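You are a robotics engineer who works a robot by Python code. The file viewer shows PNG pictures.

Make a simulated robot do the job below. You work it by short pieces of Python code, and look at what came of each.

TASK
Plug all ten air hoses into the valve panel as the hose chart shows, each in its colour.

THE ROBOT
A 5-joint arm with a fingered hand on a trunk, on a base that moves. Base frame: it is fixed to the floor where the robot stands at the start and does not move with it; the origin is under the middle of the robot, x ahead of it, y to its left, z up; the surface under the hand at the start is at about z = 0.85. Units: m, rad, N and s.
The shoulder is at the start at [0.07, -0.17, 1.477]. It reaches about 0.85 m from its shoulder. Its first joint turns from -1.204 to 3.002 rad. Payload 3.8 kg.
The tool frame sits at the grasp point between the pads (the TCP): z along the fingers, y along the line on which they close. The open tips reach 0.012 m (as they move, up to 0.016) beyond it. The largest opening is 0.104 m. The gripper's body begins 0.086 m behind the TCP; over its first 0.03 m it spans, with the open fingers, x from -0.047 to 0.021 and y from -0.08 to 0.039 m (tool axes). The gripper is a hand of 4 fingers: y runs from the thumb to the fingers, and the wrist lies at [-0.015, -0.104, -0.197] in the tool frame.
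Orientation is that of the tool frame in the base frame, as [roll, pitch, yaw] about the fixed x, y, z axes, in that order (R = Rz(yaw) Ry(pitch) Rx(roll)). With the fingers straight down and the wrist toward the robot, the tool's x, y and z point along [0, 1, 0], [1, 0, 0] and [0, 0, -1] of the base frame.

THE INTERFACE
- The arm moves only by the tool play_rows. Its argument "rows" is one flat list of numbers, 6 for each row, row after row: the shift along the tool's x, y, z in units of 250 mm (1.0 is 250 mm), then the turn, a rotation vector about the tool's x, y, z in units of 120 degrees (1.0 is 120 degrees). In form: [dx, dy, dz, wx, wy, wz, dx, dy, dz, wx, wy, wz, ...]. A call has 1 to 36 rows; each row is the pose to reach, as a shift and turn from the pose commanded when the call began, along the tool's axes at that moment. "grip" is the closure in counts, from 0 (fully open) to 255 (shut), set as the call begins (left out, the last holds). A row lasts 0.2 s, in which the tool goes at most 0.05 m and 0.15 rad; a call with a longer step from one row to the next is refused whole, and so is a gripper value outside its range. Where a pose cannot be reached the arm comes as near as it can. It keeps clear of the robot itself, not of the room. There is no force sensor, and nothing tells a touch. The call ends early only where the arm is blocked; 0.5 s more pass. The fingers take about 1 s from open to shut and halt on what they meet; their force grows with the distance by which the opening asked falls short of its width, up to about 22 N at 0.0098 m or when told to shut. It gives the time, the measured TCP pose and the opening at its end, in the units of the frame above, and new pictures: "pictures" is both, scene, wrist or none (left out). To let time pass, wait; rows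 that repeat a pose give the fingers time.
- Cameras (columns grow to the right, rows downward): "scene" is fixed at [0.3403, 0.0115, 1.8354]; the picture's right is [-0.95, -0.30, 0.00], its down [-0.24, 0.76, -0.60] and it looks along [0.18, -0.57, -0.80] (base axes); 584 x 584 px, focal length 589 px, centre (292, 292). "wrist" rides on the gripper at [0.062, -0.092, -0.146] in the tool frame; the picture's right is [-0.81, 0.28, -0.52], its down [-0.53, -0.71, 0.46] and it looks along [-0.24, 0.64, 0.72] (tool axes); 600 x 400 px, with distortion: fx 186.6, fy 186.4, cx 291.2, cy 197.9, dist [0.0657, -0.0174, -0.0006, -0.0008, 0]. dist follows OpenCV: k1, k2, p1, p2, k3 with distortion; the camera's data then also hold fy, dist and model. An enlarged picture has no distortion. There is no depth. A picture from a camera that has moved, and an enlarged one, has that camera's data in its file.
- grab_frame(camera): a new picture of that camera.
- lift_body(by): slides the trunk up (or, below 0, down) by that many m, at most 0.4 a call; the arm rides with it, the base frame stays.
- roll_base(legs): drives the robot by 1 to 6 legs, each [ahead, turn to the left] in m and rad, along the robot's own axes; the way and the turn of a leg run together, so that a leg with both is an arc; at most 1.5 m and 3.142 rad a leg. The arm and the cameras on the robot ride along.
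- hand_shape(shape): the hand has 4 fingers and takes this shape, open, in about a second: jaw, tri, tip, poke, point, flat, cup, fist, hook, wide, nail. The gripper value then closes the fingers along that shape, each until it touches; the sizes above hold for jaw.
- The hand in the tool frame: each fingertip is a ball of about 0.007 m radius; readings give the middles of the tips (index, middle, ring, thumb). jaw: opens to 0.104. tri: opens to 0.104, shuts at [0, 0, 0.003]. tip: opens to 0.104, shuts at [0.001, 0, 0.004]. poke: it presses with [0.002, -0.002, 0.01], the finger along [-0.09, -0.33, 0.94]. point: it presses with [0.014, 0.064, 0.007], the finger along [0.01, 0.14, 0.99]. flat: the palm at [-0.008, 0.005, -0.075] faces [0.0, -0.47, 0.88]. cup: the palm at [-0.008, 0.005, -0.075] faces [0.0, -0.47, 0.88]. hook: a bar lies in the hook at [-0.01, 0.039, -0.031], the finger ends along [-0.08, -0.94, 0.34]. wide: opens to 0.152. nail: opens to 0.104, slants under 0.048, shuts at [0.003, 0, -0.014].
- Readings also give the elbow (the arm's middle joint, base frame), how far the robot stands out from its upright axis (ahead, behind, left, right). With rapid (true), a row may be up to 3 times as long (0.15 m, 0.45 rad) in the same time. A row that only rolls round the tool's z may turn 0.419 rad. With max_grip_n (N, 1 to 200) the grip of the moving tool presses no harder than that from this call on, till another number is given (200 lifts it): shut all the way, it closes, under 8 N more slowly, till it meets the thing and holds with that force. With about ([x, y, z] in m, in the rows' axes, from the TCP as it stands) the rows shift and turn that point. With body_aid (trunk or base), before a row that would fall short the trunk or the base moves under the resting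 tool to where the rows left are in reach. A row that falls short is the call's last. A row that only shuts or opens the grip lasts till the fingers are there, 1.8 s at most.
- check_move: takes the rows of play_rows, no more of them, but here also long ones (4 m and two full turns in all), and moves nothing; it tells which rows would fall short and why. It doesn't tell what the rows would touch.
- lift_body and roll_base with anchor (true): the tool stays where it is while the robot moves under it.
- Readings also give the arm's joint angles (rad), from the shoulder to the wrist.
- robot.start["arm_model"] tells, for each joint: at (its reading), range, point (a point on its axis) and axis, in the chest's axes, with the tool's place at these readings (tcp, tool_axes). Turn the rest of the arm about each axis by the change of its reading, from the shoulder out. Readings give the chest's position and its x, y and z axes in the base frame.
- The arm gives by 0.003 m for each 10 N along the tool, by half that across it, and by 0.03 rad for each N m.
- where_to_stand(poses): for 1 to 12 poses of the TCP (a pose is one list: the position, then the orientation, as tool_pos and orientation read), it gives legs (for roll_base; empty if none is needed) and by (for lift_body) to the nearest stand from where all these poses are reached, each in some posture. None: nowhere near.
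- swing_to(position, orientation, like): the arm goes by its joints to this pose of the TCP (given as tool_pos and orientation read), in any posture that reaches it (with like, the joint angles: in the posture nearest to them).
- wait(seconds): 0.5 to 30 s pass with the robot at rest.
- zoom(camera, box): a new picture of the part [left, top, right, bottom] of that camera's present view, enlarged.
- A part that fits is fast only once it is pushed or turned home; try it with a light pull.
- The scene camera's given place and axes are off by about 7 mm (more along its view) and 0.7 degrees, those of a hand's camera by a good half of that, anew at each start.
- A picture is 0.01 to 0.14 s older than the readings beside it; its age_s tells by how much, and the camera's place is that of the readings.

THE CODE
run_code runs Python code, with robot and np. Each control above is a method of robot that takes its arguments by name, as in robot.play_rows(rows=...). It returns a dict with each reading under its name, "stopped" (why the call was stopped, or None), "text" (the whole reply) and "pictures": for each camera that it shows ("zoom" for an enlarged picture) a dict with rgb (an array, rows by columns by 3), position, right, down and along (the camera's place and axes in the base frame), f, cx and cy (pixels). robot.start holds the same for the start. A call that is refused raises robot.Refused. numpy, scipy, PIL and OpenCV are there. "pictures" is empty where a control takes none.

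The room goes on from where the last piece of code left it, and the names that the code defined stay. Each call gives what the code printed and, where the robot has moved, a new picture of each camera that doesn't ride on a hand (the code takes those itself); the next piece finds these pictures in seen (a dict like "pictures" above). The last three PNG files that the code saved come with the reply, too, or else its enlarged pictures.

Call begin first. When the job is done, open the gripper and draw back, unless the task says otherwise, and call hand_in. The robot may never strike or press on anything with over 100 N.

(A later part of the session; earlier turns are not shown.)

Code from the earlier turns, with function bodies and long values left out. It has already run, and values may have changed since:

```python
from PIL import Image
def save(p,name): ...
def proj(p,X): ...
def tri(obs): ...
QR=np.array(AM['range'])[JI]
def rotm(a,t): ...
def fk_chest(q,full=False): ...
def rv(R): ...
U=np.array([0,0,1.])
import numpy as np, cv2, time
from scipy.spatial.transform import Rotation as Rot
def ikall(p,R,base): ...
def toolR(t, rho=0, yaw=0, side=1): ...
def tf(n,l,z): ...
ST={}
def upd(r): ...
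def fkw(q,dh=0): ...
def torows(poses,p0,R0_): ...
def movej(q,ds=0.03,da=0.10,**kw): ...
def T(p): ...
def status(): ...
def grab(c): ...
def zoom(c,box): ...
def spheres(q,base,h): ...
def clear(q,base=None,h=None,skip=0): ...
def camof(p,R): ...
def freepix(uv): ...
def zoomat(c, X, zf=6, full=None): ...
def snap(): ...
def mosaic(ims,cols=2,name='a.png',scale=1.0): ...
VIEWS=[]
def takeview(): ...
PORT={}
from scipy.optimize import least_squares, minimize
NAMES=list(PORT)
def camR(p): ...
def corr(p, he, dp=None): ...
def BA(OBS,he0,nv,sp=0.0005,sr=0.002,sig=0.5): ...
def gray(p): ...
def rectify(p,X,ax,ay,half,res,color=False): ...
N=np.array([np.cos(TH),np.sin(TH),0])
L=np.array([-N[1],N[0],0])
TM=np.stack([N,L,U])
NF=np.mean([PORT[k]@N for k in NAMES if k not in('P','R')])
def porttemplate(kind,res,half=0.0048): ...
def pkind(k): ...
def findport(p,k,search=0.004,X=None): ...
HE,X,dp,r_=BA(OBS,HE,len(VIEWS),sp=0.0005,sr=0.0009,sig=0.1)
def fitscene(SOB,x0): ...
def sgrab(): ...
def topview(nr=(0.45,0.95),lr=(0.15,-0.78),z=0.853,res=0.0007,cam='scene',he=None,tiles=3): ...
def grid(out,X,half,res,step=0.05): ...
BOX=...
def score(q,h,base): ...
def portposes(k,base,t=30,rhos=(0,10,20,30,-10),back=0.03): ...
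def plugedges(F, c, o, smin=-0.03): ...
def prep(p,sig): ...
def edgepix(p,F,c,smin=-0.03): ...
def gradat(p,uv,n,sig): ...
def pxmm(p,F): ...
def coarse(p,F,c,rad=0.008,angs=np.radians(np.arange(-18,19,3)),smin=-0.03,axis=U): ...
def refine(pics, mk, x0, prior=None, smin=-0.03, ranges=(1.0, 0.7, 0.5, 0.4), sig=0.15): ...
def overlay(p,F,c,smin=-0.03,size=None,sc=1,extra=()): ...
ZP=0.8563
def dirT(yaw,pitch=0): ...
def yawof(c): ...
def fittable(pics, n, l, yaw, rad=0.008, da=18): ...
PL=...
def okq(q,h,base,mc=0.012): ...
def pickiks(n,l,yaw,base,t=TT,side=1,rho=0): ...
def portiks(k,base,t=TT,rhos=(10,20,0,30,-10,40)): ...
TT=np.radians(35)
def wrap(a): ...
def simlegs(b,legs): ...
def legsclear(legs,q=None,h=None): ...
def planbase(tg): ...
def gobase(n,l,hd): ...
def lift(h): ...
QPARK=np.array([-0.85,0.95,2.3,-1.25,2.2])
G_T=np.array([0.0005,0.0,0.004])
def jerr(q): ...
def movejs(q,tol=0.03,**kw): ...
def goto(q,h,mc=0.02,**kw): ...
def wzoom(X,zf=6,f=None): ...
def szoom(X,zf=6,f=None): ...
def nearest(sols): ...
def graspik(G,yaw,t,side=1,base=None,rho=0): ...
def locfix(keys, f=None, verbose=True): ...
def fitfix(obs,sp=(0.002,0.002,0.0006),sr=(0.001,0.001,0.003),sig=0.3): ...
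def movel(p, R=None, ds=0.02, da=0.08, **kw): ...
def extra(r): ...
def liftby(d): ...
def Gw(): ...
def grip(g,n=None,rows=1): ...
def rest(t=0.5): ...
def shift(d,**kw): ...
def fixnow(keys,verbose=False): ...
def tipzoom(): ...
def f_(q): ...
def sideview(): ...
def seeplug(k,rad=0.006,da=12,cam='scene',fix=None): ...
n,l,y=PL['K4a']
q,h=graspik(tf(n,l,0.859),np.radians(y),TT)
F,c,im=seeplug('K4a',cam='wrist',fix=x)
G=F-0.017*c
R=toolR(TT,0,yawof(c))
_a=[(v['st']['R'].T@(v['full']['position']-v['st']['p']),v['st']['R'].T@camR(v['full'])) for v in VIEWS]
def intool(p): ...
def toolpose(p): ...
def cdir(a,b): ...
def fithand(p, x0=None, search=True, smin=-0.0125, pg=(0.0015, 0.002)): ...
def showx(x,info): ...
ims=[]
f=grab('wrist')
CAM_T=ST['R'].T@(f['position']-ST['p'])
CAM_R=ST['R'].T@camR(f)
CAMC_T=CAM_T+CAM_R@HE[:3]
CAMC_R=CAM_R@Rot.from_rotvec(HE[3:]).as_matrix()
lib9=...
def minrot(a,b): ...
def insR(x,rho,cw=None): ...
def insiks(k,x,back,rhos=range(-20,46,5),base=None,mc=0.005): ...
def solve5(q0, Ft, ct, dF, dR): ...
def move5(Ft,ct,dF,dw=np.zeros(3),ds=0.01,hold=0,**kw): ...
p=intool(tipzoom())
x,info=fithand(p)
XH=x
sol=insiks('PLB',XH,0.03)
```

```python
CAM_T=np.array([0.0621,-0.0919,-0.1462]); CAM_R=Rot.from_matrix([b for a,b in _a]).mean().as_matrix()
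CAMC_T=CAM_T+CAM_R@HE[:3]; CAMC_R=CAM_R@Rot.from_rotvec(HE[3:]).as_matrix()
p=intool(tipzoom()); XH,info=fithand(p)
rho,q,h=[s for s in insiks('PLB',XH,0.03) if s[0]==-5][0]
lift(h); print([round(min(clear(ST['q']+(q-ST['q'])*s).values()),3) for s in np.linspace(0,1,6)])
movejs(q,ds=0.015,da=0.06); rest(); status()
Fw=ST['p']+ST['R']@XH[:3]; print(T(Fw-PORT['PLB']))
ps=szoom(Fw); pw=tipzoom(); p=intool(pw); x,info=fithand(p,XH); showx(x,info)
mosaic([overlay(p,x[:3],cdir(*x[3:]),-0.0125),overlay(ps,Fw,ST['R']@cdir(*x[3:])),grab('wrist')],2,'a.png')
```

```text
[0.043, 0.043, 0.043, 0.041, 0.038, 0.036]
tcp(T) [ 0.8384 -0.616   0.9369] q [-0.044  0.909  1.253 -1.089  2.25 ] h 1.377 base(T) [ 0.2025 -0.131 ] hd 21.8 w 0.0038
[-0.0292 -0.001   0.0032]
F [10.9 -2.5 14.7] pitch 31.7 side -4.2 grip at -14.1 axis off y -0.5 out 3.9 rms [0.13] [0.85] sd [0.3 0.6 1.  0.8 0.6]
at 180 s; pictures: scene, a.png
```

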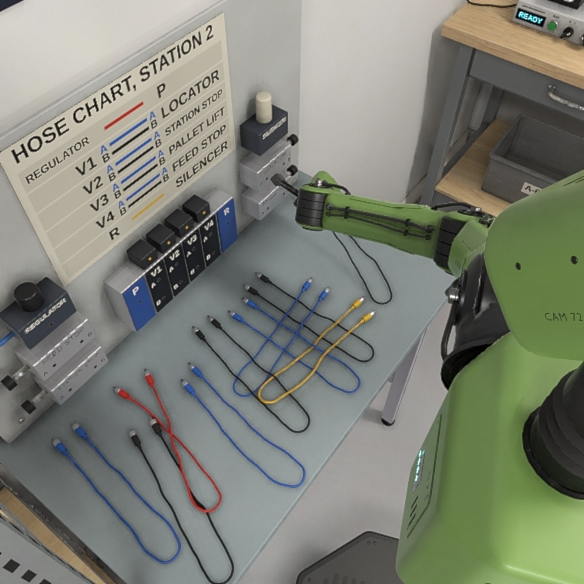

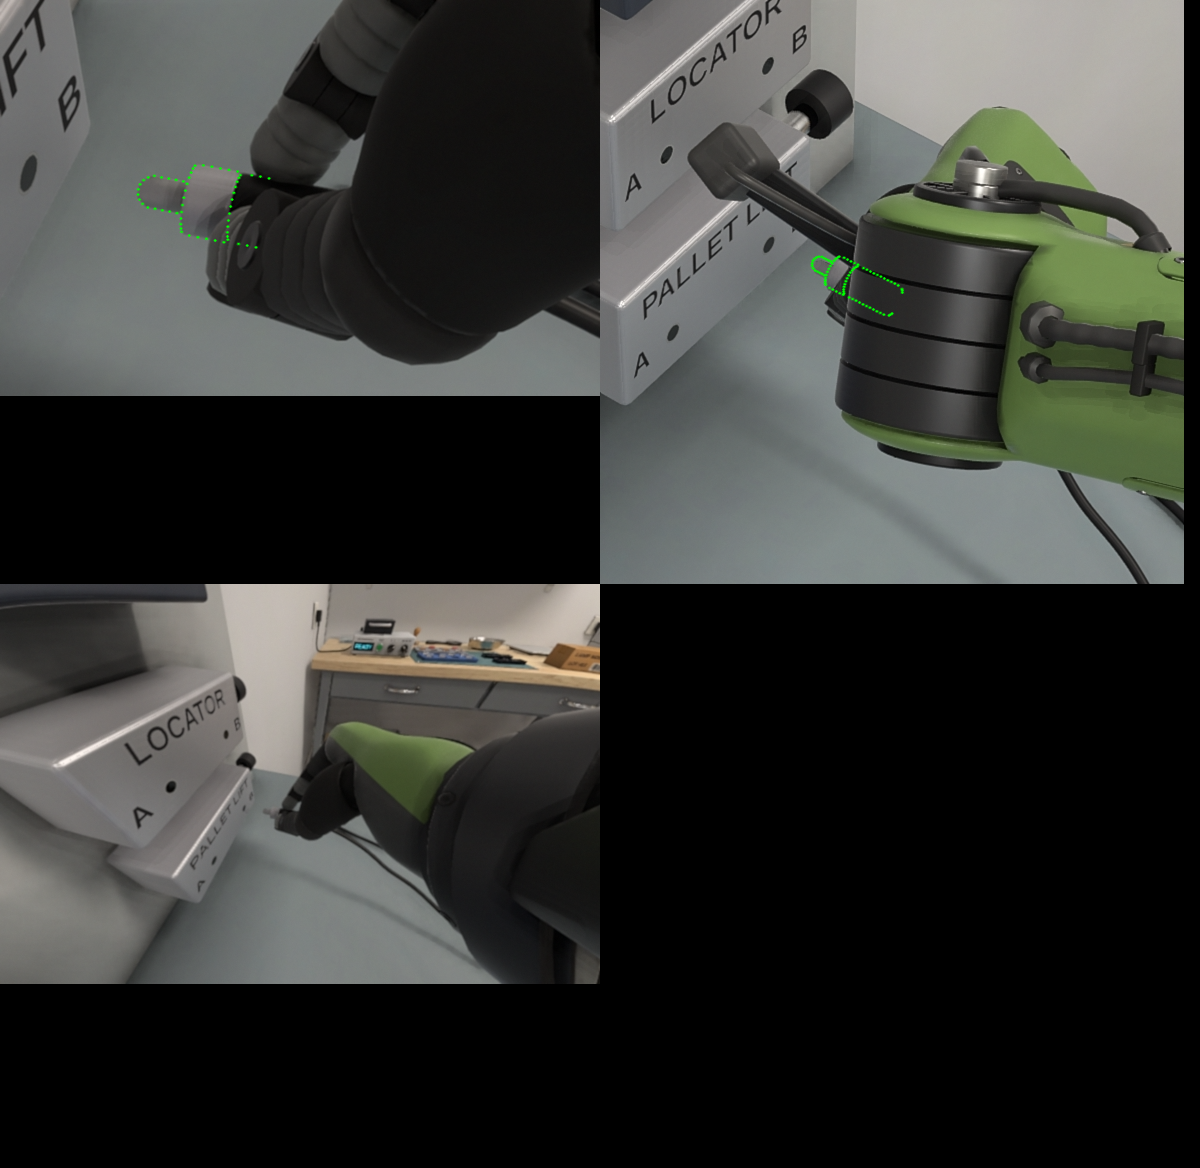

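```python
FREE=set(NAMES)
def fitfix(obs,sp=(0.001,0.001,0.001),sr=(0.0015,0.0015,0.0015),sig=0.25):
    def res(x): return np.concatenate([(proj(corr(p,np.zeros(6),x),LM[k] if k in LM else PORT[k])[0]-uv)/sig for p,k,uv in obs]+[x[:3]/sp,x[3:]/sr])
    s=least_squares(res,np.zeros(6),x_scale=0.001,loss='soft_l1',f_scale=2); ST['cov']=np.linalg.inv(s.jac.T@s.jac); return s.x,s.fun[:2*len(obs)]*sig
LM={}
def measure(k,x0=None,search=True,verbose=True,keys=None):
    f=grab('wrist')
    keys=sorted([j for j in FREE if np.linalg.norm(PORT[j]-f['position'])<0.33],key=lambda j:np.linalg.norm(PORT[j]-PORT[k])) if keys is None else keys
    obs=locfix(keys[:8],f,False); fx,r_=fitfix(obs) if obs else (np.zeros(6),np.zeros(1))
    pw=corr(tipzoom(),np.zeros(6),fx); p=intool(pw); x,info=fithand(p,x0,search)
    tp,tR=toolpose(pw); F=tp+tR@x[:3]; c=tR@cdir(*x[3:]); tip=F+0.009*c
    if verbose:
        print([o[1] for o in obs],'fix',(T(fx[:3])*1000).round(1),'res %.2f'%np.abs(r_).max()); showx(x,info)
        print('  tip-port',(T(tip-PORT[k])*1000).round(1),'F-port',(T(F-PORT[k])*1000).round(1),'yaw %.1f pitch %.1f'%(np.degrees(yawof(c)),np.degrees(np.arcsin(c[2]))),'w',ST['w'])
    im=overlay(pw,F,c,-0.0125,sc=1.5,extra=[PORT[k]])[100:480,:600]
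    return dict(x=x,F=F,c=c,tip=tip,pw=pw,im=im,tp=tp,tR=tR,info=info)
def align(m,k,gap,rot=True,off=np.zeros(3),**kw):
    x=m['x']; ct=cdir(*x[3:]); dw=rv(minrot(m['c'],N)) if rot else np.zeros(3)
    move5(x[:3]+0.009*ct,ct,PORT[k]-gap*N+off-m['tip'],dw,**kw); rest()
m=measure('PLB',XH); ims=[m['im']]
align(m,'PLB',0.008); m=measure('PLB',m['x']); ims.append(m['im'])
align(m,'PLB',0.003); m=measure('PLB',m['x']); ims.append(m['im'])
mosaic(ims,2,'a.png')
```

```text
['PLB', 'PLA', 'LOB', 'LOA'] fix [ 0.1 -0.2 -0.1] res 0.16
F [10.8 -2.4 15. ] pitch 31.4 side -4.3 grip at -14.2 axis off y -0.3 out 4.3 rms [0.12] [0.84] sd [0.3 0.5 1.  0.8 0.5]
  tip-port [-21.3   0.6   3.4] F-port [-30.2   0.1   3.3] yaw 2.9 pitch 0.9 w 0.0038
['PLB', 'PLA', 'LOB', 'LOA'] fix [ 0.4 -0.1 -0. ] res 0.17
F [11.1 -2.5 14.6] pitch 31.0 side -3.9 grip at -14.1 axis off y -0.6 out 3.9 rms [0.12] [0.77] sd [0.3 0.6 1.1 0.8 0.6]
  tip-port [-7.2 -0.1  0.6] F-port [-16.2  -0.1   0.5] yaw -0.3 pitch 0.6 w 0.0049
['PLB', 'PLA', 'LOB', 'LOA'] fix [ 0.2 -1.   0.4] res 0.10
F [11.  -2.4 14.8] pitch 30.7 side -3.4 grip at -14.2 axis off y -0.5 out 4.2 rms [0.12] [0.76] sd [0.3 0.6 1.1 1.  0.7]
  tip-port [-3.9 -0.5 -0.4] F-port [-12.9  -0.3  -0.4] yaw -0.8 pitch 0.2 w 0.0049
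at 183 s; pictures: scene, a.png
```

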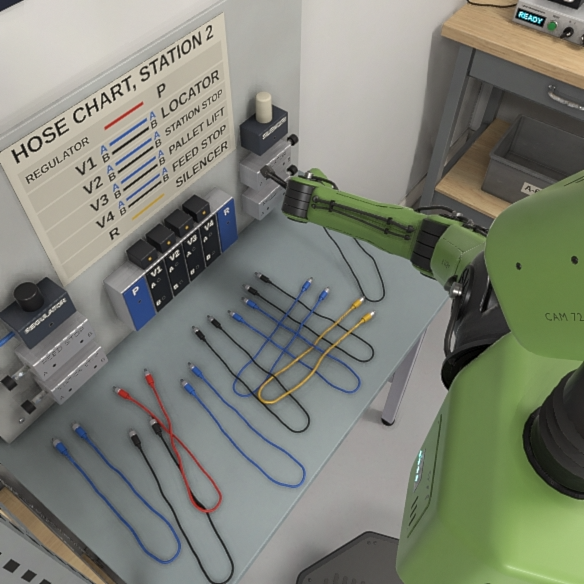

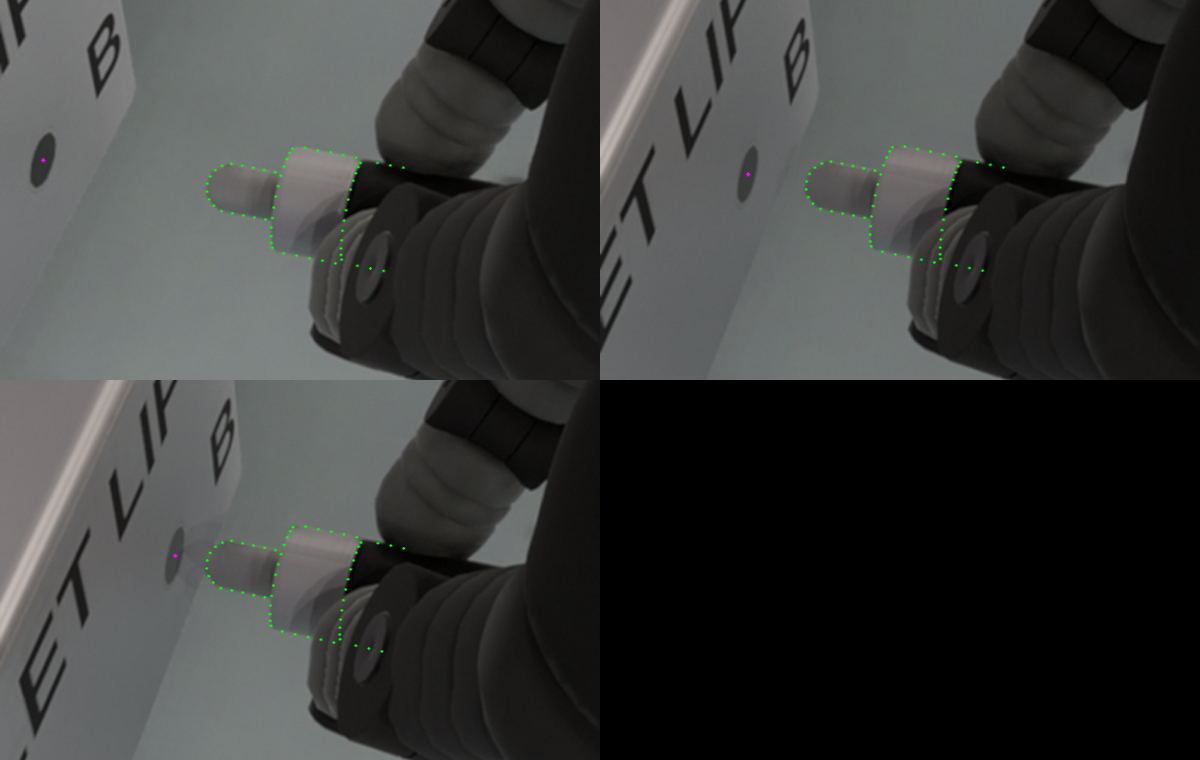

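```python
FREE.discard('PLB')
align(m,'PLB',-0.005,rot=False,ds=0.003); m=measure('PLB',m['x'],False); ims=[m['im']]
print(ST['r']['fingertips'])
mosaic(ims,2,'a.png')
```

```text
['PLA', 'LOB', 'LOA'] fix [ 0.2  0.7 -0.5] res 0.03
F [11.7 -2.5 13.5] pitch 27.4 side 2.3 grip at -13.8 axis off y -2.0 out 3.5 rms [0.17] [0.35] sd [0.5 1.1 1.9 1.5 1.2]
  tip-port [4.9 0.2 0.9] F-port [-4.1  1.2  0.3] yaw -6.3 pitch 3.9 w 0.0001
[[0.0021, 0.0037, 0.0036], [-0.0093, -0.0041, -0.0508], [-0.0245, -0.0073, -0.0577], [-0.0001, -0.0076, 0.0034]]
at 185 s; pictures: scene, a.png
```

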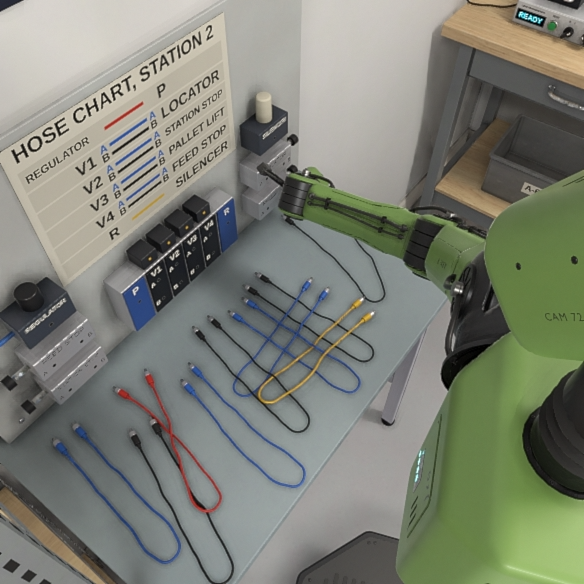

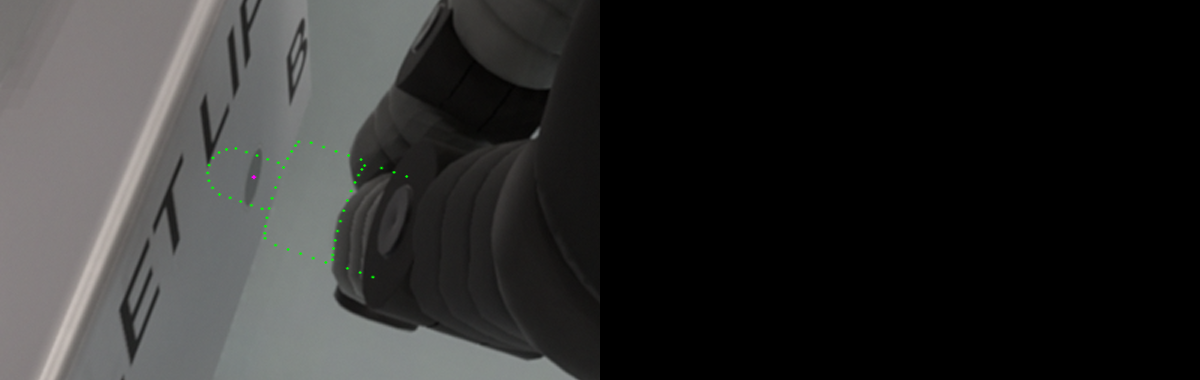

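```python
FREE.add('PLB')
MISHAPS=['K4a slipped from tip pinch at PLB, fell 7cm to table']
move5(G_T,cdir(TT,0),-0.06*N); grip(200)
def park(h=1.47):
    if h>ST['cp'][2]: lift(h)
    c=min(min(clear(ST['q']+(QPARK-ST['q'])*s).values()) for s in np.linspace(0.1,1,12)); assert c>0.03,c
    movejs(QPARK); rest()
park()
def table(nr=(0.47,0.92),lr=(0.14,-0.77),res=0.0008,name='a.png'):
    im=topview(nr,lr,res=res); Image.fromarray(im).save(name); return im
_=table()
# wall depth from the chart's lower left corner in two wrist views
print(T(tri([(corr(VIEWS[0]['z']['L'],HE,dp[0]),481,340),(corr(VIEWS[2]['z']['L'],HE,dp[2]),451,241),(corr(VIEWS[3]['z']['L'],HE,dp[3]),360,329)])[0]))
```

```text
[ 0.9378 -0.1055  1.0844]
at 194 s; pictures: scene, a.png
```

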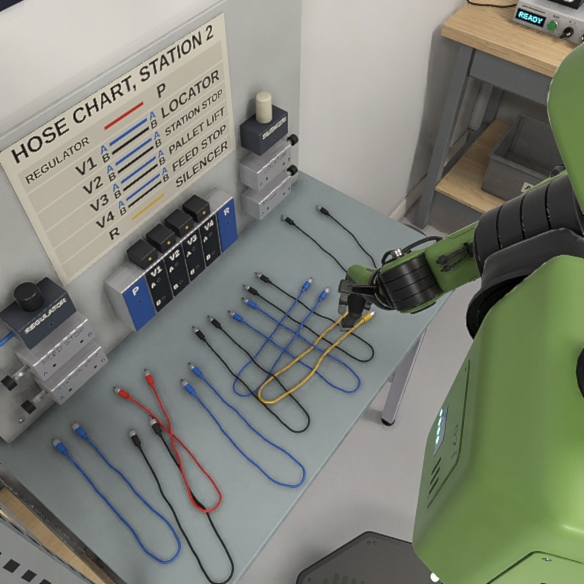

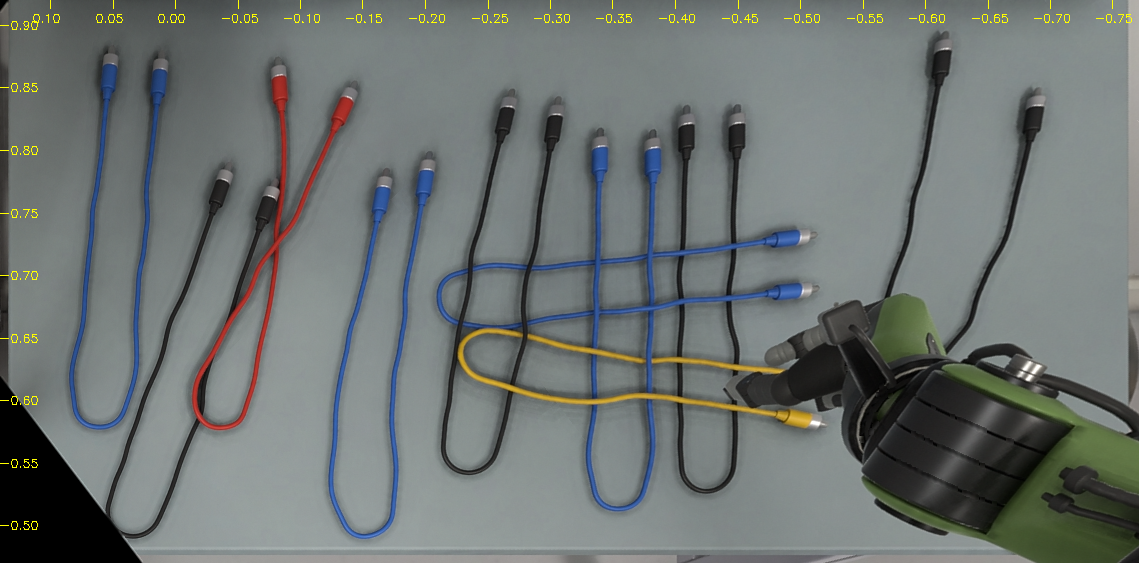

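```python
upd(robot.hand_shape(shape='nail')); grip(195,200)
G_T=np.array([0.003,0,-0.010]); TT=np.radians(25)
HANDS=[([0.003,0.015,-0.014],0.009),([0.003,-0.015,-0.014],0.009),([0.003,0.036,-0.017],0.009),([0.003,-0.04,-0.021],0.01),([-0.018,0.02,-0.035],0.014),([0,0.045,-0.04],0.014),([0,-0.045,-0.052],0.015),([-0.015,0.025,-0.065],0.028),([0,-0.035,-0.075],0.024),([-0.012,-0.015,-0.1],0.038),([-0.012,-0.05,-0.125],0.04),([0.061,-0.103,-0.155],0.022),([0.03,-0.085,-0.15],0.015),([-0.015,-0.075,-0.16],0.045),([-0.015,-0.104,-0.197],0.052)]
HP=np.array([h[0] for h in HANDS]); HR=np.array([h[1] for h in HANDS])
BOX['panel']=([0.936,-0.73,0.8],[1.1,0.10,1.42])
PL['K4a']=(0.868,-0.613,-7); PL['K4b']=(0.825,-0.687,-12)
F,c,im=seeplug('K4a'); F,c,im=seeplug('K4b')
n,l,y=PL['K4b']
q,h=graspik(tf(n,l,0.855),np.radians(y),TT); print(q,h,clear(q,None,h,9))
goto(q,h+0.09); rest()
x=fixnow(['PLA','PLB','LOA','LOB']); F,c,im=seeplug('K4b',cam='wrist',fix=x)
Image.fromarray(im).save('a.png'); save(grab('wrist'),'b.png')
```

```text
K4a scene [ 0.8663 -0.6101 -7.3197] [0.14] [0.93]
K4b scene [ 0.8216 -0.6833 -8.655 ] [0.17] [0.8]
[ 0.3649  0.7993  0.4574 -0.7319  1.9858] 1.3666423567183075 {'table': 0.042380270165107516, 'panel': 0.08546451677110248, 'blocks': 0.034464516771102426, 'rack': 0.3757287606084517}
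K4b wrist [  0.8253  -0.681  -23.156 ] [0.13] [0.33]
at 204 s; pictures: scene, a.png, b.png
```

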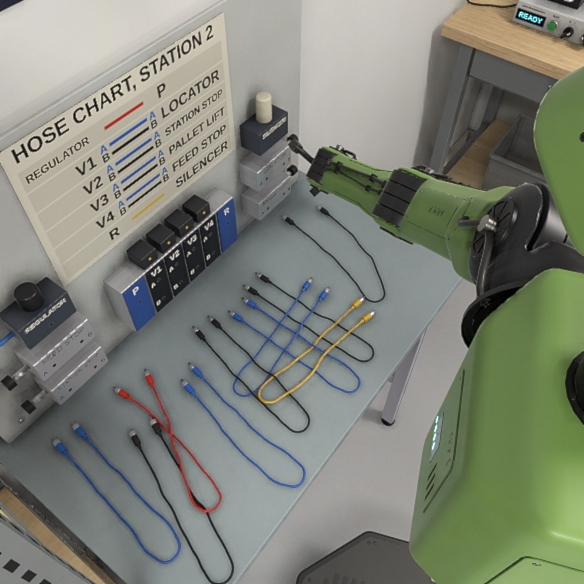

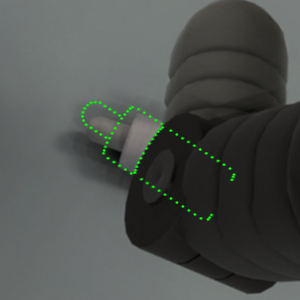

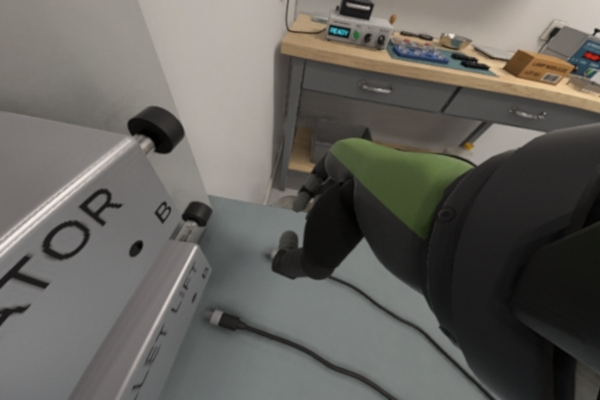

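```python
PL['K4b']=(0.8216,-0.6833,-8.7)
def nearkeys(f=None,d=0.33):
    c=ST['p']+ST['R']@CAM_T
    return sorted([j for j in FREE if np.linalg.norm(PORT[j]-c)<d],key=lambda j:np.linalg.norm(PORT[j]-c))[:8]
def tipzoom(): return corr(zoom('wrist',[238,198,338,265]),HE)
def truepose():
    fx=fixnow(nearkeys()); pw=corr(tipzoom(),np.zeros(6),fx); tp,tR=toolpose(pw); return pw,tp,tR
SG=0.017
def hoverfix(k,hov,refit=True):
    pw,tp,tR=truepose(); n,l,y=PL[k]; c=dirT(np.radians(y)); F=tf(n,l,ZP)+0.017*c
    if refit:
        pw['smin']=-0.016
        x,info=refine([pw],lambda x:[(tf(x[0],x[1],ZP),dirT(x[2]))],[F@N,F@L,np.radians(y)],lambda x:np.array([(x[2]-np.radians(y))/0.02,(x[0]-F@N)/0.002,(x[1]-F@L)/0.002]),ranges=(1.5,1,0.6,0.4))
        print('wrist refit',((x[:2]-T(F)[:2])*1000).round(1),round(np.degrees(x[2])-y,1),np.round(info['rms'],2),np.round(info['used'],2))
        if info['used'][0]>0.5: F,c=tf(x[0],x[1],ZP),dirT(x[2])
    G=F-SG*c; G[2]=hov; d=G-(tp+tR@G_T); dw=rv(minrot(tR[:,1],np.cross(c,U)))
    print('hover err',(T(d)*1000).round(1),np.degrees(T(dw)).round(1),'tilt %.1f'%np.degrees(np.arcsin(tR[2,0])))
    return F,c,d,dw,overlay(pw,F,c,-0.016)
liftby(0.871-Gw()[2]); rest()
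F,c,d,dw,im=hoverfix('K4b',0.871); ims=[im]
move5(G_T,np.array([0,1.,0]),d*[1,1,0],dw); rest()
F,c,d,dw,im=hoverfix('K4b',0.871); ims.append(im)
mosaic(ims,2,'a.png')
```

```text
wrist refit [0.6 0.3] -1.0 [0.15] [0.93]
hover err [-2.5  0.8 -0.2] [-0.3  0.1 -1.3] tilt 24.9
Traceback (most recent call last):
  File "code41", line 21, in <module>
    move5(G_T,np.array([0,1.,0]),d*[1,1,0],dw); rest()
    ~~~~~^^^^^^^^^^^^^^^^^^^^^^^^^^^^^^^^^^^^^
AssertionError: solve5 failed
at 206 s; pictures: scene, 368_zoom.png, 369_zoom.png
```

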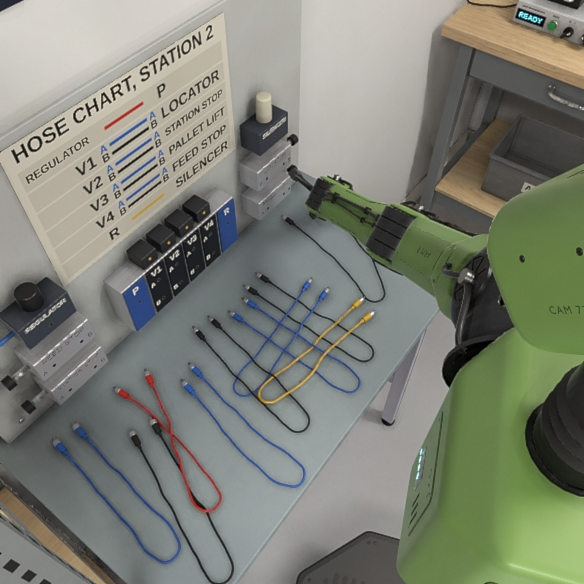

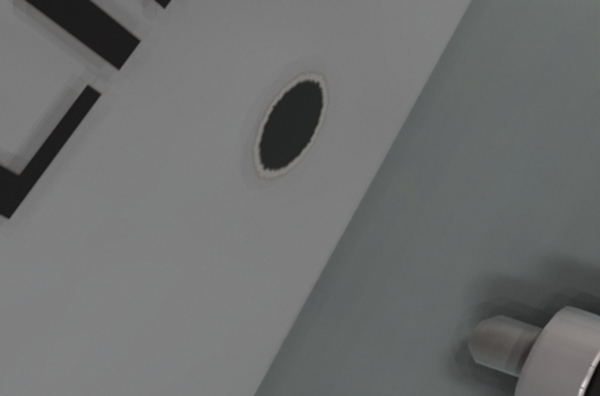

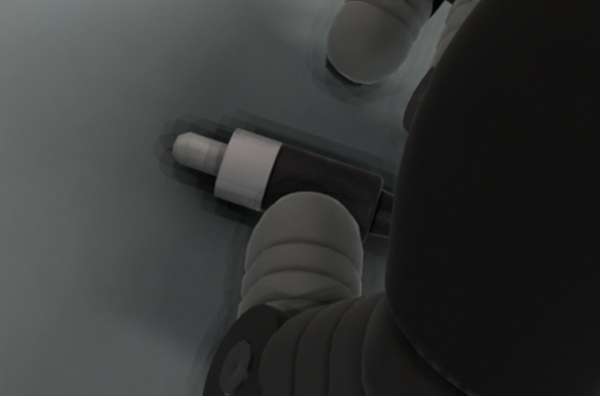

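```python
def solveW(q0,Ft,dF,dw,wr,wp=(1,1,1)):
    # wr: 3x3 matrix weighting the turn error (m per rad)
    p,R=fkw(q0); F1=p+R@Ft+dF; R1=Rot.from_rotvec(dw).as_matrix()@R; q=np.array(q0,float); cR=ST['cR']; wp=np.array(wp,float)
    for it in range(25):
        pc,Rc,pts,axs=fk_chest(q,True)
        e=np.r_[wp*(F1-ST['cp']-cR@(pc+Rc@Ft)),wr@rv(R1@(cR@Rc).T)]
        J=np.vstack([wp[:,None]*(cR@np.cross(axs,pc+Rc@Ft-pts).T),wr@cR@axs.T])
        lam=0.002**2
        d=np.linalg.solve(J.T@J+lam*np.eye(5),J.T@e-lam*(q-q0)); q=q+d
        if np.abs(d).max()<1e-7: break
    p2,R2=fkw(q); return q,F1-p2-R2@Ft,rv(R1@R2.T)
def moveW(Ft,dF,dw,wr,wp=(1,1,1),ds=0.01,hold=0,**kw):
    k=int(max(np.linalg.norm(dF)/ds,np.linalg.norm(dw)/0.05))+1; q=ST['q']; q0=q; P=[]
    for s in np.linspace(0,1,k+1)[1:]:
        qn,ep,er=solveW(q0,Ft,np.array(dF)*s,np.array(dw)*s,wr,wp); assert np.abs(qn-q).max()<0.3,'jump'; q=qn; P.append(fkw(q))
    assert (q>QR[:,0]).all() and (q<QR[:,1]).all(),'limit'
    if np.linalg.norm(ep[:2])>0.0005 or np.linalg.norm(er)>0.035: print('moveW left',(T(ep)*1000).round(1),np.degrees(T(er)).round(1))
    r=upd(robot.play_rows(rows=torows(P+P[-1:]*hold,*fkw(q0)),**kw)); ex=extra(r)
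    if ex: print(ex)
    return r
def wpick(c): return np.stack([0.05*c,0.01*np.cross(U,c),0.015*U])
moveW(G_T,d*[1,1,0],dw,wpick(c),(1,1,0.3)); rest()
F,c,d,dw,im=hoverfix('K4b',0.8545); ims=[im]
liftby(d[2]); rest()
F,c,d,dw,im=hoverfix('K4b',0.8545); ims.append(im); print(ST['r']['fingertips'])
grip(255,5); rest(); print(ST['w'],ST['r']['fingertips']); ims.append(tipzoom())
liftby(0.02); rest(); print(ST['w'],ST['r']['fingertips']); ims.append(tipzoom())
mosaic(ims,2,'a.png')
```

```text
wrist refit [0.5 0. ] -0.6 [0.16] [0.95]
hover err [  0.3  -1.1 -16.8] [ 0.1 -0.  -0.5] tilt 24.5
wrist refit [0.7 0.2] -0.9 [0.13] [0.98]
hover err [ 0.1 -0.9 -0.2] [ 0.1 -0.  -0.7] tilt 24.5
[[0.0022, 0.0199, -0.0143], [-0.0088, -0.0028, -0.0465], [-0.0247, -0.0073, -0.0559], [0.0019, -0.0193, -0.015]]
0.0063 [[0.0034, 0.0086, -0.0149], [-0.0076, -0.0017, -0.0569], [-0.0246, -0.005, -0.0642], [0.0031, -0.0129, -0.0148]]
0.0063 [[0.0034, 0.0086, -0.0149], [-0.0076, -0.0017, -0.0569], [-0.0246, -0.005, -0.0642], [0.002, -0.0127, -0.0145]]
at 213 s; pictures: scene, a.png
```

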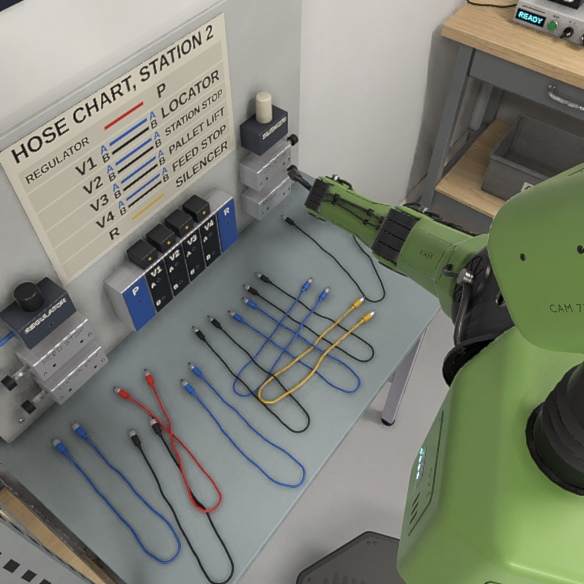

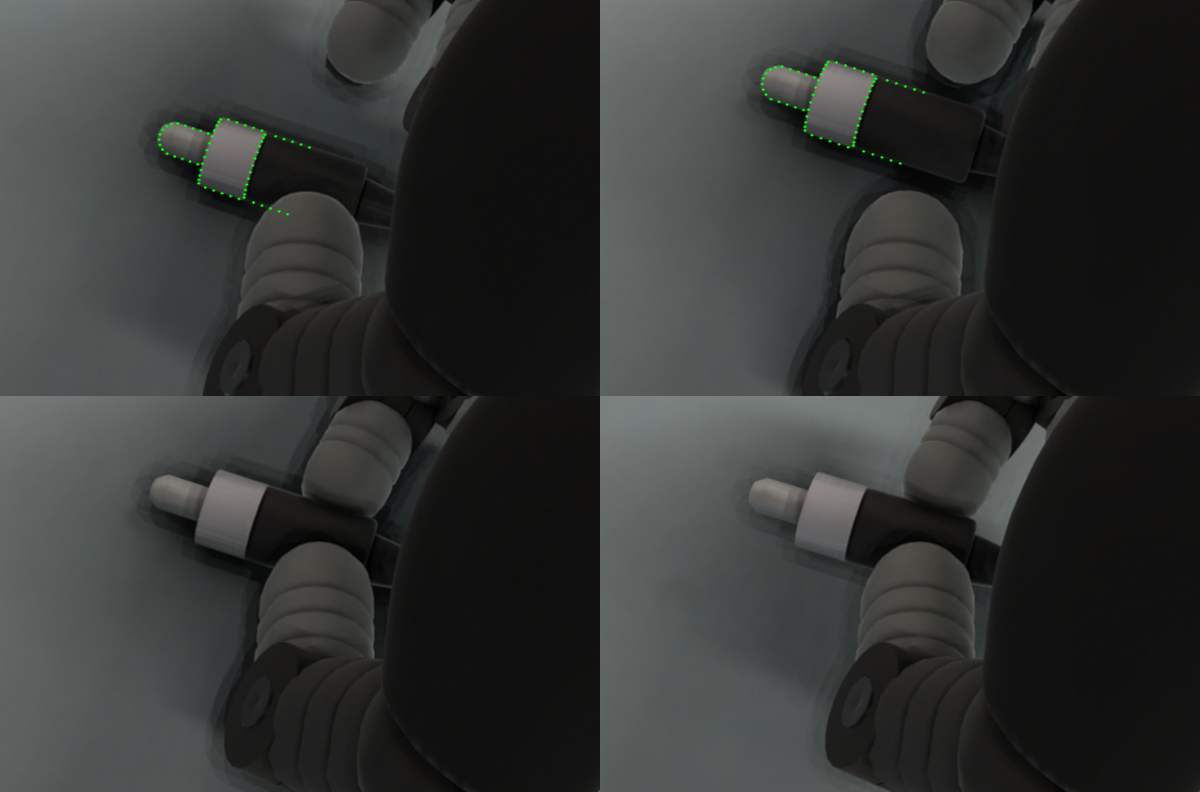

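```python
GH=np.array([0.003,-0.002,-0.011])
def handmask(p):
    m=np.ones(p['rgb'].shape[:2],np.uint8)
    cv2.fillPoly(m,[np.array([(250,205),(268,160),(300,140),(345,142),(380,175),(380,396),(220,396)])],0)
    m[:,385:]=0
    return m
def fithand(p,x0=None,search=True,smin=-0.02,pg=(0.0015,0.002),mask=True):
    if x0 is None: x0=np.r_[GH+0.017*cdir(TT,0),TT,0]
    F,c=np.array(x0[:3]),cdir(*x0[3:]); x0=np.array(x0)
    if mask: p['mask']=handmask(p)
    if search:
        v=p['position']-F; v/=np.linalg.norm(v); ax=v-(v@c)*c; ax/=np.linalg.norm(ax)
        F,c,_=coarse(p,F,c,0.005,np.radians(np.arange(-15,16,3)),-0.013,ax)
        x0=np.r_[F,np.arctan2(c[2],c[0]),np.arcsin(c[1])]
    def prior(x):
        c=cdir(*x[3:]); d=GH-x[:3]; d=d-(d@c)*c
        return np.array([d[1]/pg[0],(d@np.cross(c,[0,1,0]))/pg[1],x[4]/0.1])
    return refine([p],lambda x:[(x[:3],cdir(*x[3:]))],x0,prior,smin,ranges=(1.2,0.8,0.5,0.4))
def showx(x,info):
    c=cdir(*x[3:]); d=GH-x[:3]; s=d@c; off=s*c-d
    cov=np.linalg.inv(info['J'].T@info['J'])
    print('  F',(x[:3]*1000).round(1),'pitch %.1f side %.1f'%tuple(np.degrees(x[3:5])),'grip at %.1f'%(s*1000),'off y %.1f out %.1f'%(off[1]*1000,off@np.cross(c,[0,1,0])*1000),'rms %.2f used %.2f'%(info['rms'][0],info['used'][0]),'sd',(np.sqrt(np.diag(cov))*[1e3,1e3,1e3,57,57]).round(1))
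def look(x0=None):
    p=intool(tipzoom()); x,info=fithand(p,x0); showx(x,info); return x,overlay(p,x[:3],cdir(*x[3:]),-0.02)[:300,100:500]
liftby(-0.010); rest()
x,im=look(); ims=[im]
for fn in (10,15,200):
    grip(255,fn); rest(1.5); print(fn,ST['w'],ST['r']['fingertips'][0],ST['r']['fingertips'][3]); x,im=look(x); ims.append(im)
rest(5); x,im=look(x); ims.append(im)
mosaic(ims,3,'a.png')
```

```text
F [20.2 -3.4 -5.1] pitch 23.5 side -1.8 grip at -18.2 off y -0.8 out -1.4 rms 0.09 used 0.85 sd [0.2 0.4 0.7 0.7 0.5]
10 0.0045 [0.0044, 0.0089, -0.0125] [0.002, -0.0127, -0.0145]
  F [20.8 -4.9 -5.1] pitch 21.1 side -5.7 grip at -18.9 off y -1.1 out -0.9 rms 0.09 used 0.90 sd [0.1 0.4 0.6 0.7 0.5]
15 0.004 [0.0035, 0.0081, -0.0128] [0.0047, -0.0124, -0.0156]
  F [21.5 -3.4 -4.9] pitch 19.3 side -1.6 grip at -19.5 off y -0.9 out -0.3 rms 0.10 used 0.92 sd [0.1 0.4 0.6 0.7 0.5]
200 0.0038 [0.0035, 0.0081, -0.0128] [0.003, -0.0122, -0.0149]
  F [21.6 -3.4 -5.1] pitch 17.6 side -1.2 grip at -19.5 off y -1.0 out -0.0 rms 0.10 used 0.92 sd [0.1 0.4 0.6 0.7 0.5]
  F [21.6 -3.4 -5.2] pitch 17.6 side -1.2 grip at -19.5 off y -1.0 out -0.1 rms 0.10 used 0.92 sd [0.1 0.4 0.6 0.7 0.5]
at 226 s; pictures: scene, a.png
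```

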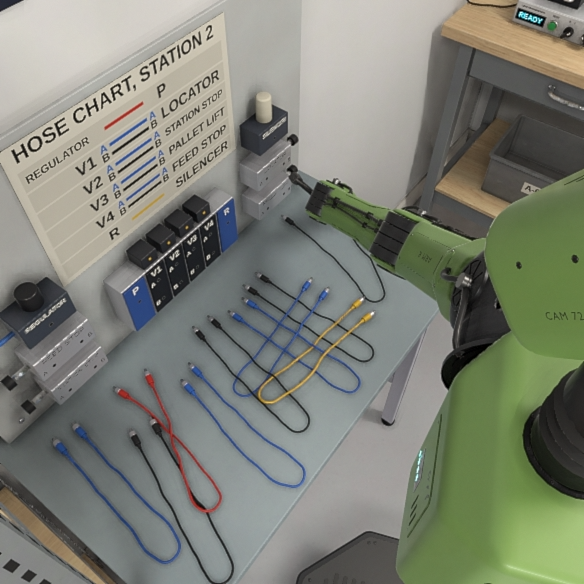

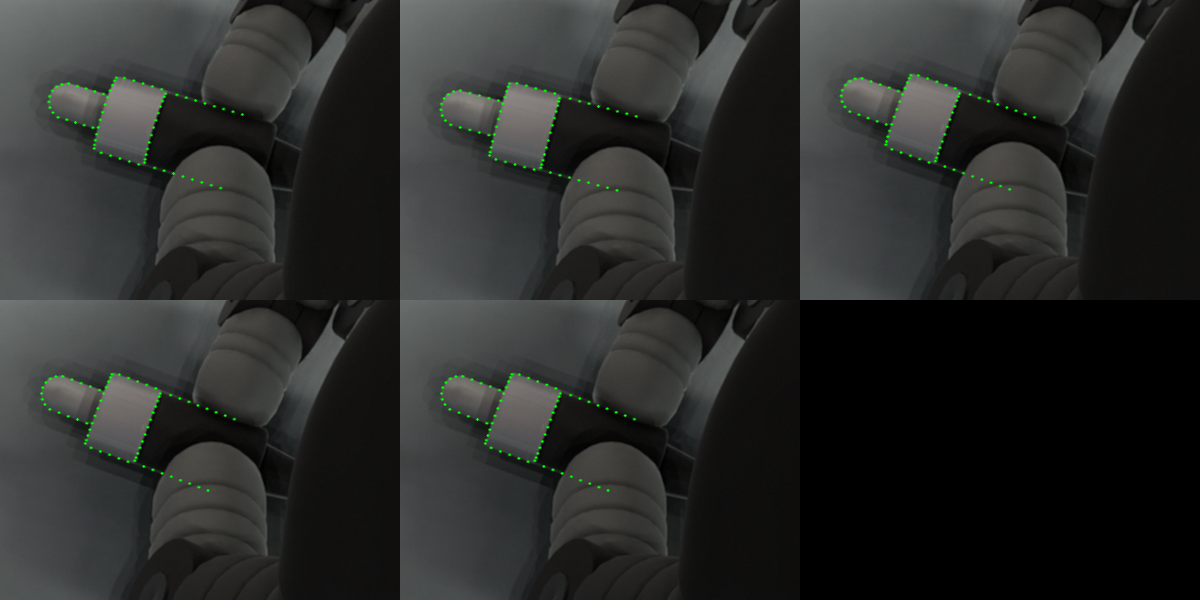

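```python
XH=x
def gridlz(im,X,half,res,step=0.02):
    im=im.copy(); l0=X@L+half[0]; z0=X[2]+half[1]
    for l in np.arange(np.floor(l0/step)*step,l0-2*half[0],-step):
        u=int(round((l0-l)/res)); cv2.line(im,(u,0),(u,8),(255,255,0),1); cv2.putText(im,'%d'%round(l*100),(u-10,20),0,0.35,(255,255,0),1)
    for z in np.arange(np.floor(z0/step)*step,z0-2*half[1],-step):
        v=int(round((z0-z)/res)); cv2.line(im,(0,v),(8,v),(255,255,0),1); cv2.putText(im,'%d'%round(z*100),(10,v+4),0,0.35,(255,255,0),1)
    return im
ims=[]
for (i,g,lc,hw) in ((1,'L',-0.04,0.09),(2,'C',-0.315,0.16),(0,'R',-0.59,0.09)):
    X=tf(NF,lc,1.04); ims.append(gridlz(rectify(corr(VIEWS[i]['z'][g],HE,dp[i]),X,-L,-U,(hw,0.16),0.0006,True),X,(hw,0.16),0.0006))
Image.fromarray(np.hstack(ims)).save('a.png')
```

```text
at 226 s; pictures: a.png
```

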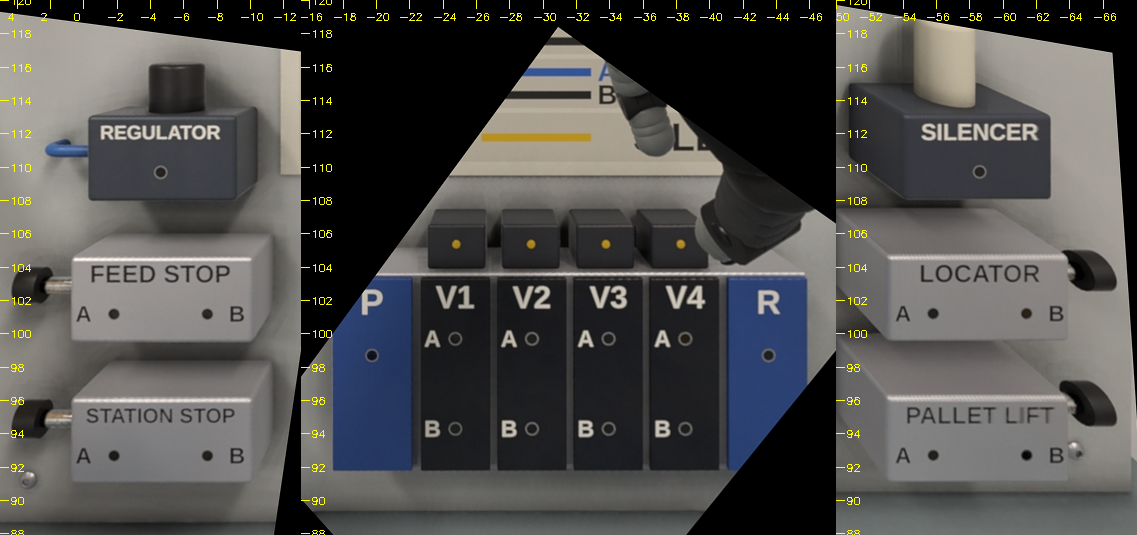

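```python
BOX={'table':([0.478,-0.765,0.0],[1.05,0.135,0.85]),'panel':([0.936,-0.74,0.8],[1.1,0.11,1.42]),'rack':([0.50,0.15,0],[1.1,1.3,2.0]),
 'cylL':([0.885,-0.1,0.91],[0.94,0.008,1.047]),'rodL':([0.897,0,0.92],[0.926,0.06,1.035]),'reg':([0.885,-0.091,1.08],[0.94,-0.002,1.131]),'knob':([0.892,-0.066,1.13],[0.93,-0.026,1.16]),'pipe':([0.905,0,1.098],[0.94,0.035,1.113]),
 'isl':([0.885,-0.46,0.917],[0.94,-0.172,1.037]),'sol':([0.889,-0.405,1.03],[0.93,-0.228,1.066]),
 'cylR':([0.885,-0.64,0.91],[0.94,-0.532,1.047]),'rodR':([0.897,-0.695,0.92],[0.926,-0.63,1.035]),'sil':([0.885,-0.631,1.08],[0.94,-0.541,1.131]),'muf':([0.892,-0.605,1.13],[0.93,-0.567,1.195])}
def clear(q,base=None,h=None,skip=0):
    if base is None: base=ST['base']
    if h is None: h=ST['cp'][2]
    P,r=spheres(q,base,h); P=P[skip:]@TM.T; r=r[skip:]
    lo=np.array([b[0] for b in BOX.values()])[:,None]; hi=np.array([b[1] for b in BOX.values()])[:,None]
    d=(np.linalg.norm(np.maximum(np.maximum(lo-P,P-hi),0),axis=2)-r).min(1)
    return dict(zip(BOX,d.tolist()))
def minclear(q,base=None,h=None,skip=0):
    c=clear(q,base,h,skip); k=min(c,key=c.get); return k,round(c[k],3)
def showins(k,x,base=None):
    for r_,q,h in insiks(k,x,0.0,base=base,mc=-0.01): print(k,r_,q.round(2),round(h,3),minclear(q,base,h,4))
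showins('PLB',XH); showins('V3B',XH)
```

```text
PLB -15 [ 0.3   0.99  1.33 -1.58  1.75] 1.208 ('isl', 0.001)
PLB -10 [ 0.28  0.9   1.16 -1.4   1.8 ] 1.287 ('cylR', 0.017)
PLB -5 [ 0.33  0.82  0.94 -1.21  1.81] 1.353 ('cylR', 0.017)
PLB 0 [ 0.44  0.76  0.64 -0.98  1.77] 1.408 ('sil', 0.005)
V3B 15 [ 0.4   0.48  1.42 -1.71  1.94] 1.353 ('isl', 0.017)
at 226 s; pictures: none, as the robot has not moved
```

```python
def tipclear(q,x,h):
    p,R=fkw(q,h-ST['cp'][2]); t=T(p+R@(x[:3]+0.009*cdir(*x[3:5]))); return t
def approach(k,x,rho,back=0.04,up=0.03):
    sol=insiks(k,x,0.0,rhos=[rho],mc=0.003); r_,q,h=nearest(sol)
    ct=cdir(*x[3:5])
    for s in range(4): q=solve5(q,x[:3],ct,-back/4*N,np.eye(3))
    q0=ST['q']; h0=ST['cp'][2]
    for hm in [max(h,h0+up)+d for d in (0,0.02,0.05,0.09)]:
        hm=min(hm,1.483); ss=np.linspace(0,1,21)
        c=min(min(clear(q0+(q-q0)*s,None,hm).values()) for s in ss)
        tt=np.array([tipclear(q0+(q-q0)*s,x,hm) for s in ss])
        cl=min(min(clear(q0,None,hh,4).values()) for hh in np.linspace(h0,hm,8)); 
        if c>0.015 and tt[:,0].max()<NF-0.008: break
    print('approach: h %.3f via %.3f clear %.3f lift clear %.3f tip n max %.3f z %.3f..%.3f l %.3f..%.3f'%(h,hm,c,cl,tt[:,0].max(),tt[:,2].min(),tt[:,2].max(),tt[:,1].min(),tt[:,1].max()))
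    assert c>0.015 and cl>0.004 and tt[:,0].max()<NF-0.008
    lift(hm); movejs(q,ds=0.015,da=0.06); lift(h); rest()
def measure(k,x0=None,search=True,verbose=True):
    f=grab('wrist')
    obs=locfix(nearkeys(),f,False); fx,r_=fitfix(obs) if obs else (np.zeros(6),np.zeros(1))
    pw=corr(tipzoom(),np.zeros(6),fx); p=intool(pw); x,info=fithand(p,x0,search)
    tp,tR=toolpose(pw); F=tp+tR@x[:3]; c=tR@cdir(*x[3:]); tip=F+0.009*c
    if verbose:
        print([o[1] for o in obs],'fix',(T(fx[:3])*1000).round(1),'res %.2f'%np.abs(r_).max()); showx(x,info)
        print('  tip-port',(T(tip-PORT[k])*1000).round(1),'F-port',(T(F-PORT[k])*1000).round(1),'yaw %.1f pitch %.1f'%(np.degrees(yawof(c)),np.degrees(np.arcsin(c[2]))),'w',ST['w'])
    im=overlay(pw,F,c,-0.02,extra=[PORT[k]])[:260,20:420]
    return dict(x=x,F=F,c=c,tip=tip,pw=pw,im=im,tp=tp,tR=tR,info=info)
approach('PLB',XH,-5); status()
m=measure('PLB',XH); ims=[m['im']]
align(m,'PLB',0.015); m=measure('PLB',m['x']); ims.append(m['im'])
align(m,'PLB',0.004); m=measure('PLB',m['x']); ims.append(m['im'])
mosaic(ims,3,'a.png'); save(grab('wrist'),'b.png')
```

```text
approach: h 1.353 via 1.409 clear 0.018 lift clear 0.015 tip n max 0.861 z 0.900..0.983 l -0.682..-0.614
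tcp(T) [ 0.8253 -0.6204  0.9162] q [ 0.105  0.871  1.175 -1.299  1.946] h 1.356 base(T) [ 0.2027 -0.1311] hd 21.8 w 0.0038
['LOA', 'LOB', 'PLA', 'PLB'] fix [-0.   0.   1.2] res 0.33
  F [21.3 -3.9 -5. ] pitch 17.9 side -2.7 grip at -19.3 off y -1.0 out 0.1 rms 0.09 used 0.79 sd [0.2 0.4 0.6 0.8 0.5]
  tip-port [-31.6  -1.6  -0.3] F-port [-40.6  -1.8  -0.2] yaw 1.5 pitch -0.6 w 0.0038
['LOA', 'LOB', 'PLA', 'PLB'] fix [-1.   0.2 -0.2] res 2.31
  F [21.3 -3.9 -5.1] pitch 17.6 side -2.8 grip at -19.3 off y -1.0 out 0.1 rms 0.09 used 0.75 sd [0.2 0.4 0.6 0.8 0.5]
  tip-port [-15.5   0.   -0.2] F-port [-24.5   0.   -0.3] yaw -0.1 pitch 0.3 w 0.0038
['LOA', 'PLA', 'PLB'] fix [-0.4  0.2  0.2] res 0.29
  F [21.3 -4.  -5.1] pitch 18.0 side -3.0 grip at -19.3 off y -1.0 out -0.1 rms 0.09 used 0.79 sd [0.2 0.4 0.6 0.7 0.5]
  tip-port [-2.4 -0.1 -0.7] F-port [-11.4  -0.2  -0.6] yaw 0.8 pitch -0.6 w 0.0038
at 234 s; pictures: scene, a.png, b.png
```

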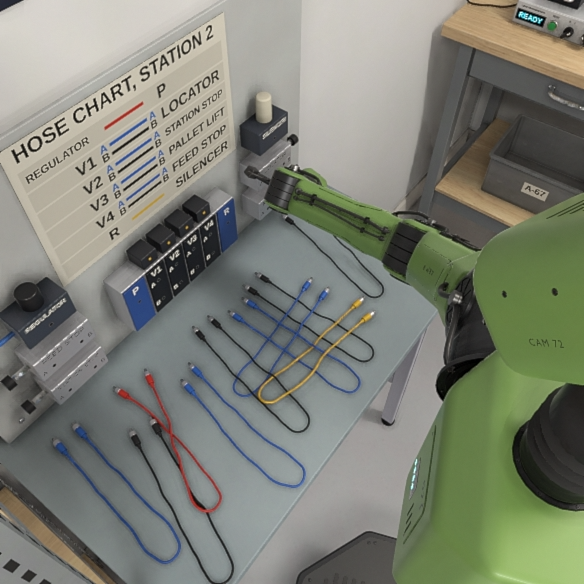

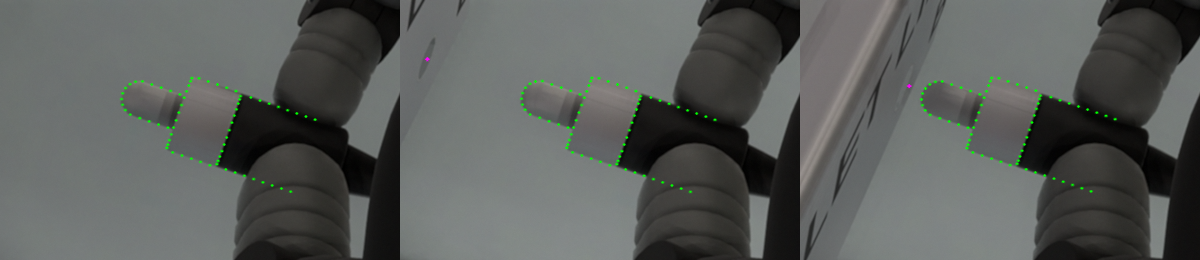

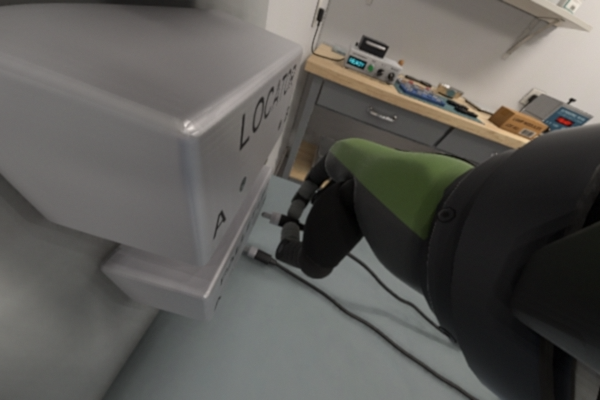

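```python
FREE.discard('PLB')
def pushin(x,d,**kw):
    ct=cdir(*x[3:]); move5(x[:3]+0.009*ct,ct,d,ds=0.002,**kw); rest()
ims=[]
pushin(m['x'],0.0044*N+0.0005*U); m=measure('PLB',m['x'],False); ims.append(m['pw']['rgb'][:260,20:420]); print(T(ST['p']),ST['r']['fingertips'][0],ST['r']['fingertips'][3])
if ST['w']>0.002 and abs(m['x'][0]-0.0213)<0.0015:
    pushin(m['x'],0.003*N); m=measure('PLB',m['x'],False); ims.append(m['pw']['rgb'][:260,20:420]); print(T(ST['p']),ST['r']['fingertips'][0],ST['r']['fingertips'][3])
mosaic(ims,3,'a.png',1.5)
```

```text
['LOA', 'PLA'] fix [ 0.6  0.4 -2.3] res 0.01
  F [20.9 -4.3 -4.7] pitch 19.3 side -3.9 grip at -19.1 off y -1.0 out 0.1 rms 0.12 used 0.83 sd [0.2 0.4 0.6 0.8 0.6]
  tip-port [ 0.8 -0.4 -1.3] F-port [-8.2 -0.5 -1. ] yaw 1.2 pitch -1.9 w 0.0034
[ 0.857  -0.6189  0.9165] [0.006, 0.0086, -0.0131] [0.0028, -0.0131, -0.0136]
['LOA', 'PLA'] fix [-0.9  2.1  2.3] res 0.09
  F [19.8 -3.  -4.1] pitch 20.3 side -0.3 grip at -18.2 off y -0.9 out 0.6 rms 0.11 used 0.77 sd [0.2 0.4 0.7 0.9 0.6]
  tip-port [1.9 2.7 2.6] F-port [-7.1  3.1  3. ] yaw -2.6 pitch -2.3 w 0.0038
[ 0.8606 -0.6174  0.9186] [0.0046, 0.008, -0.0132] [0.0034, -0.0119, -0.0142]
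at 237 s; pictures: scene, a.png
```

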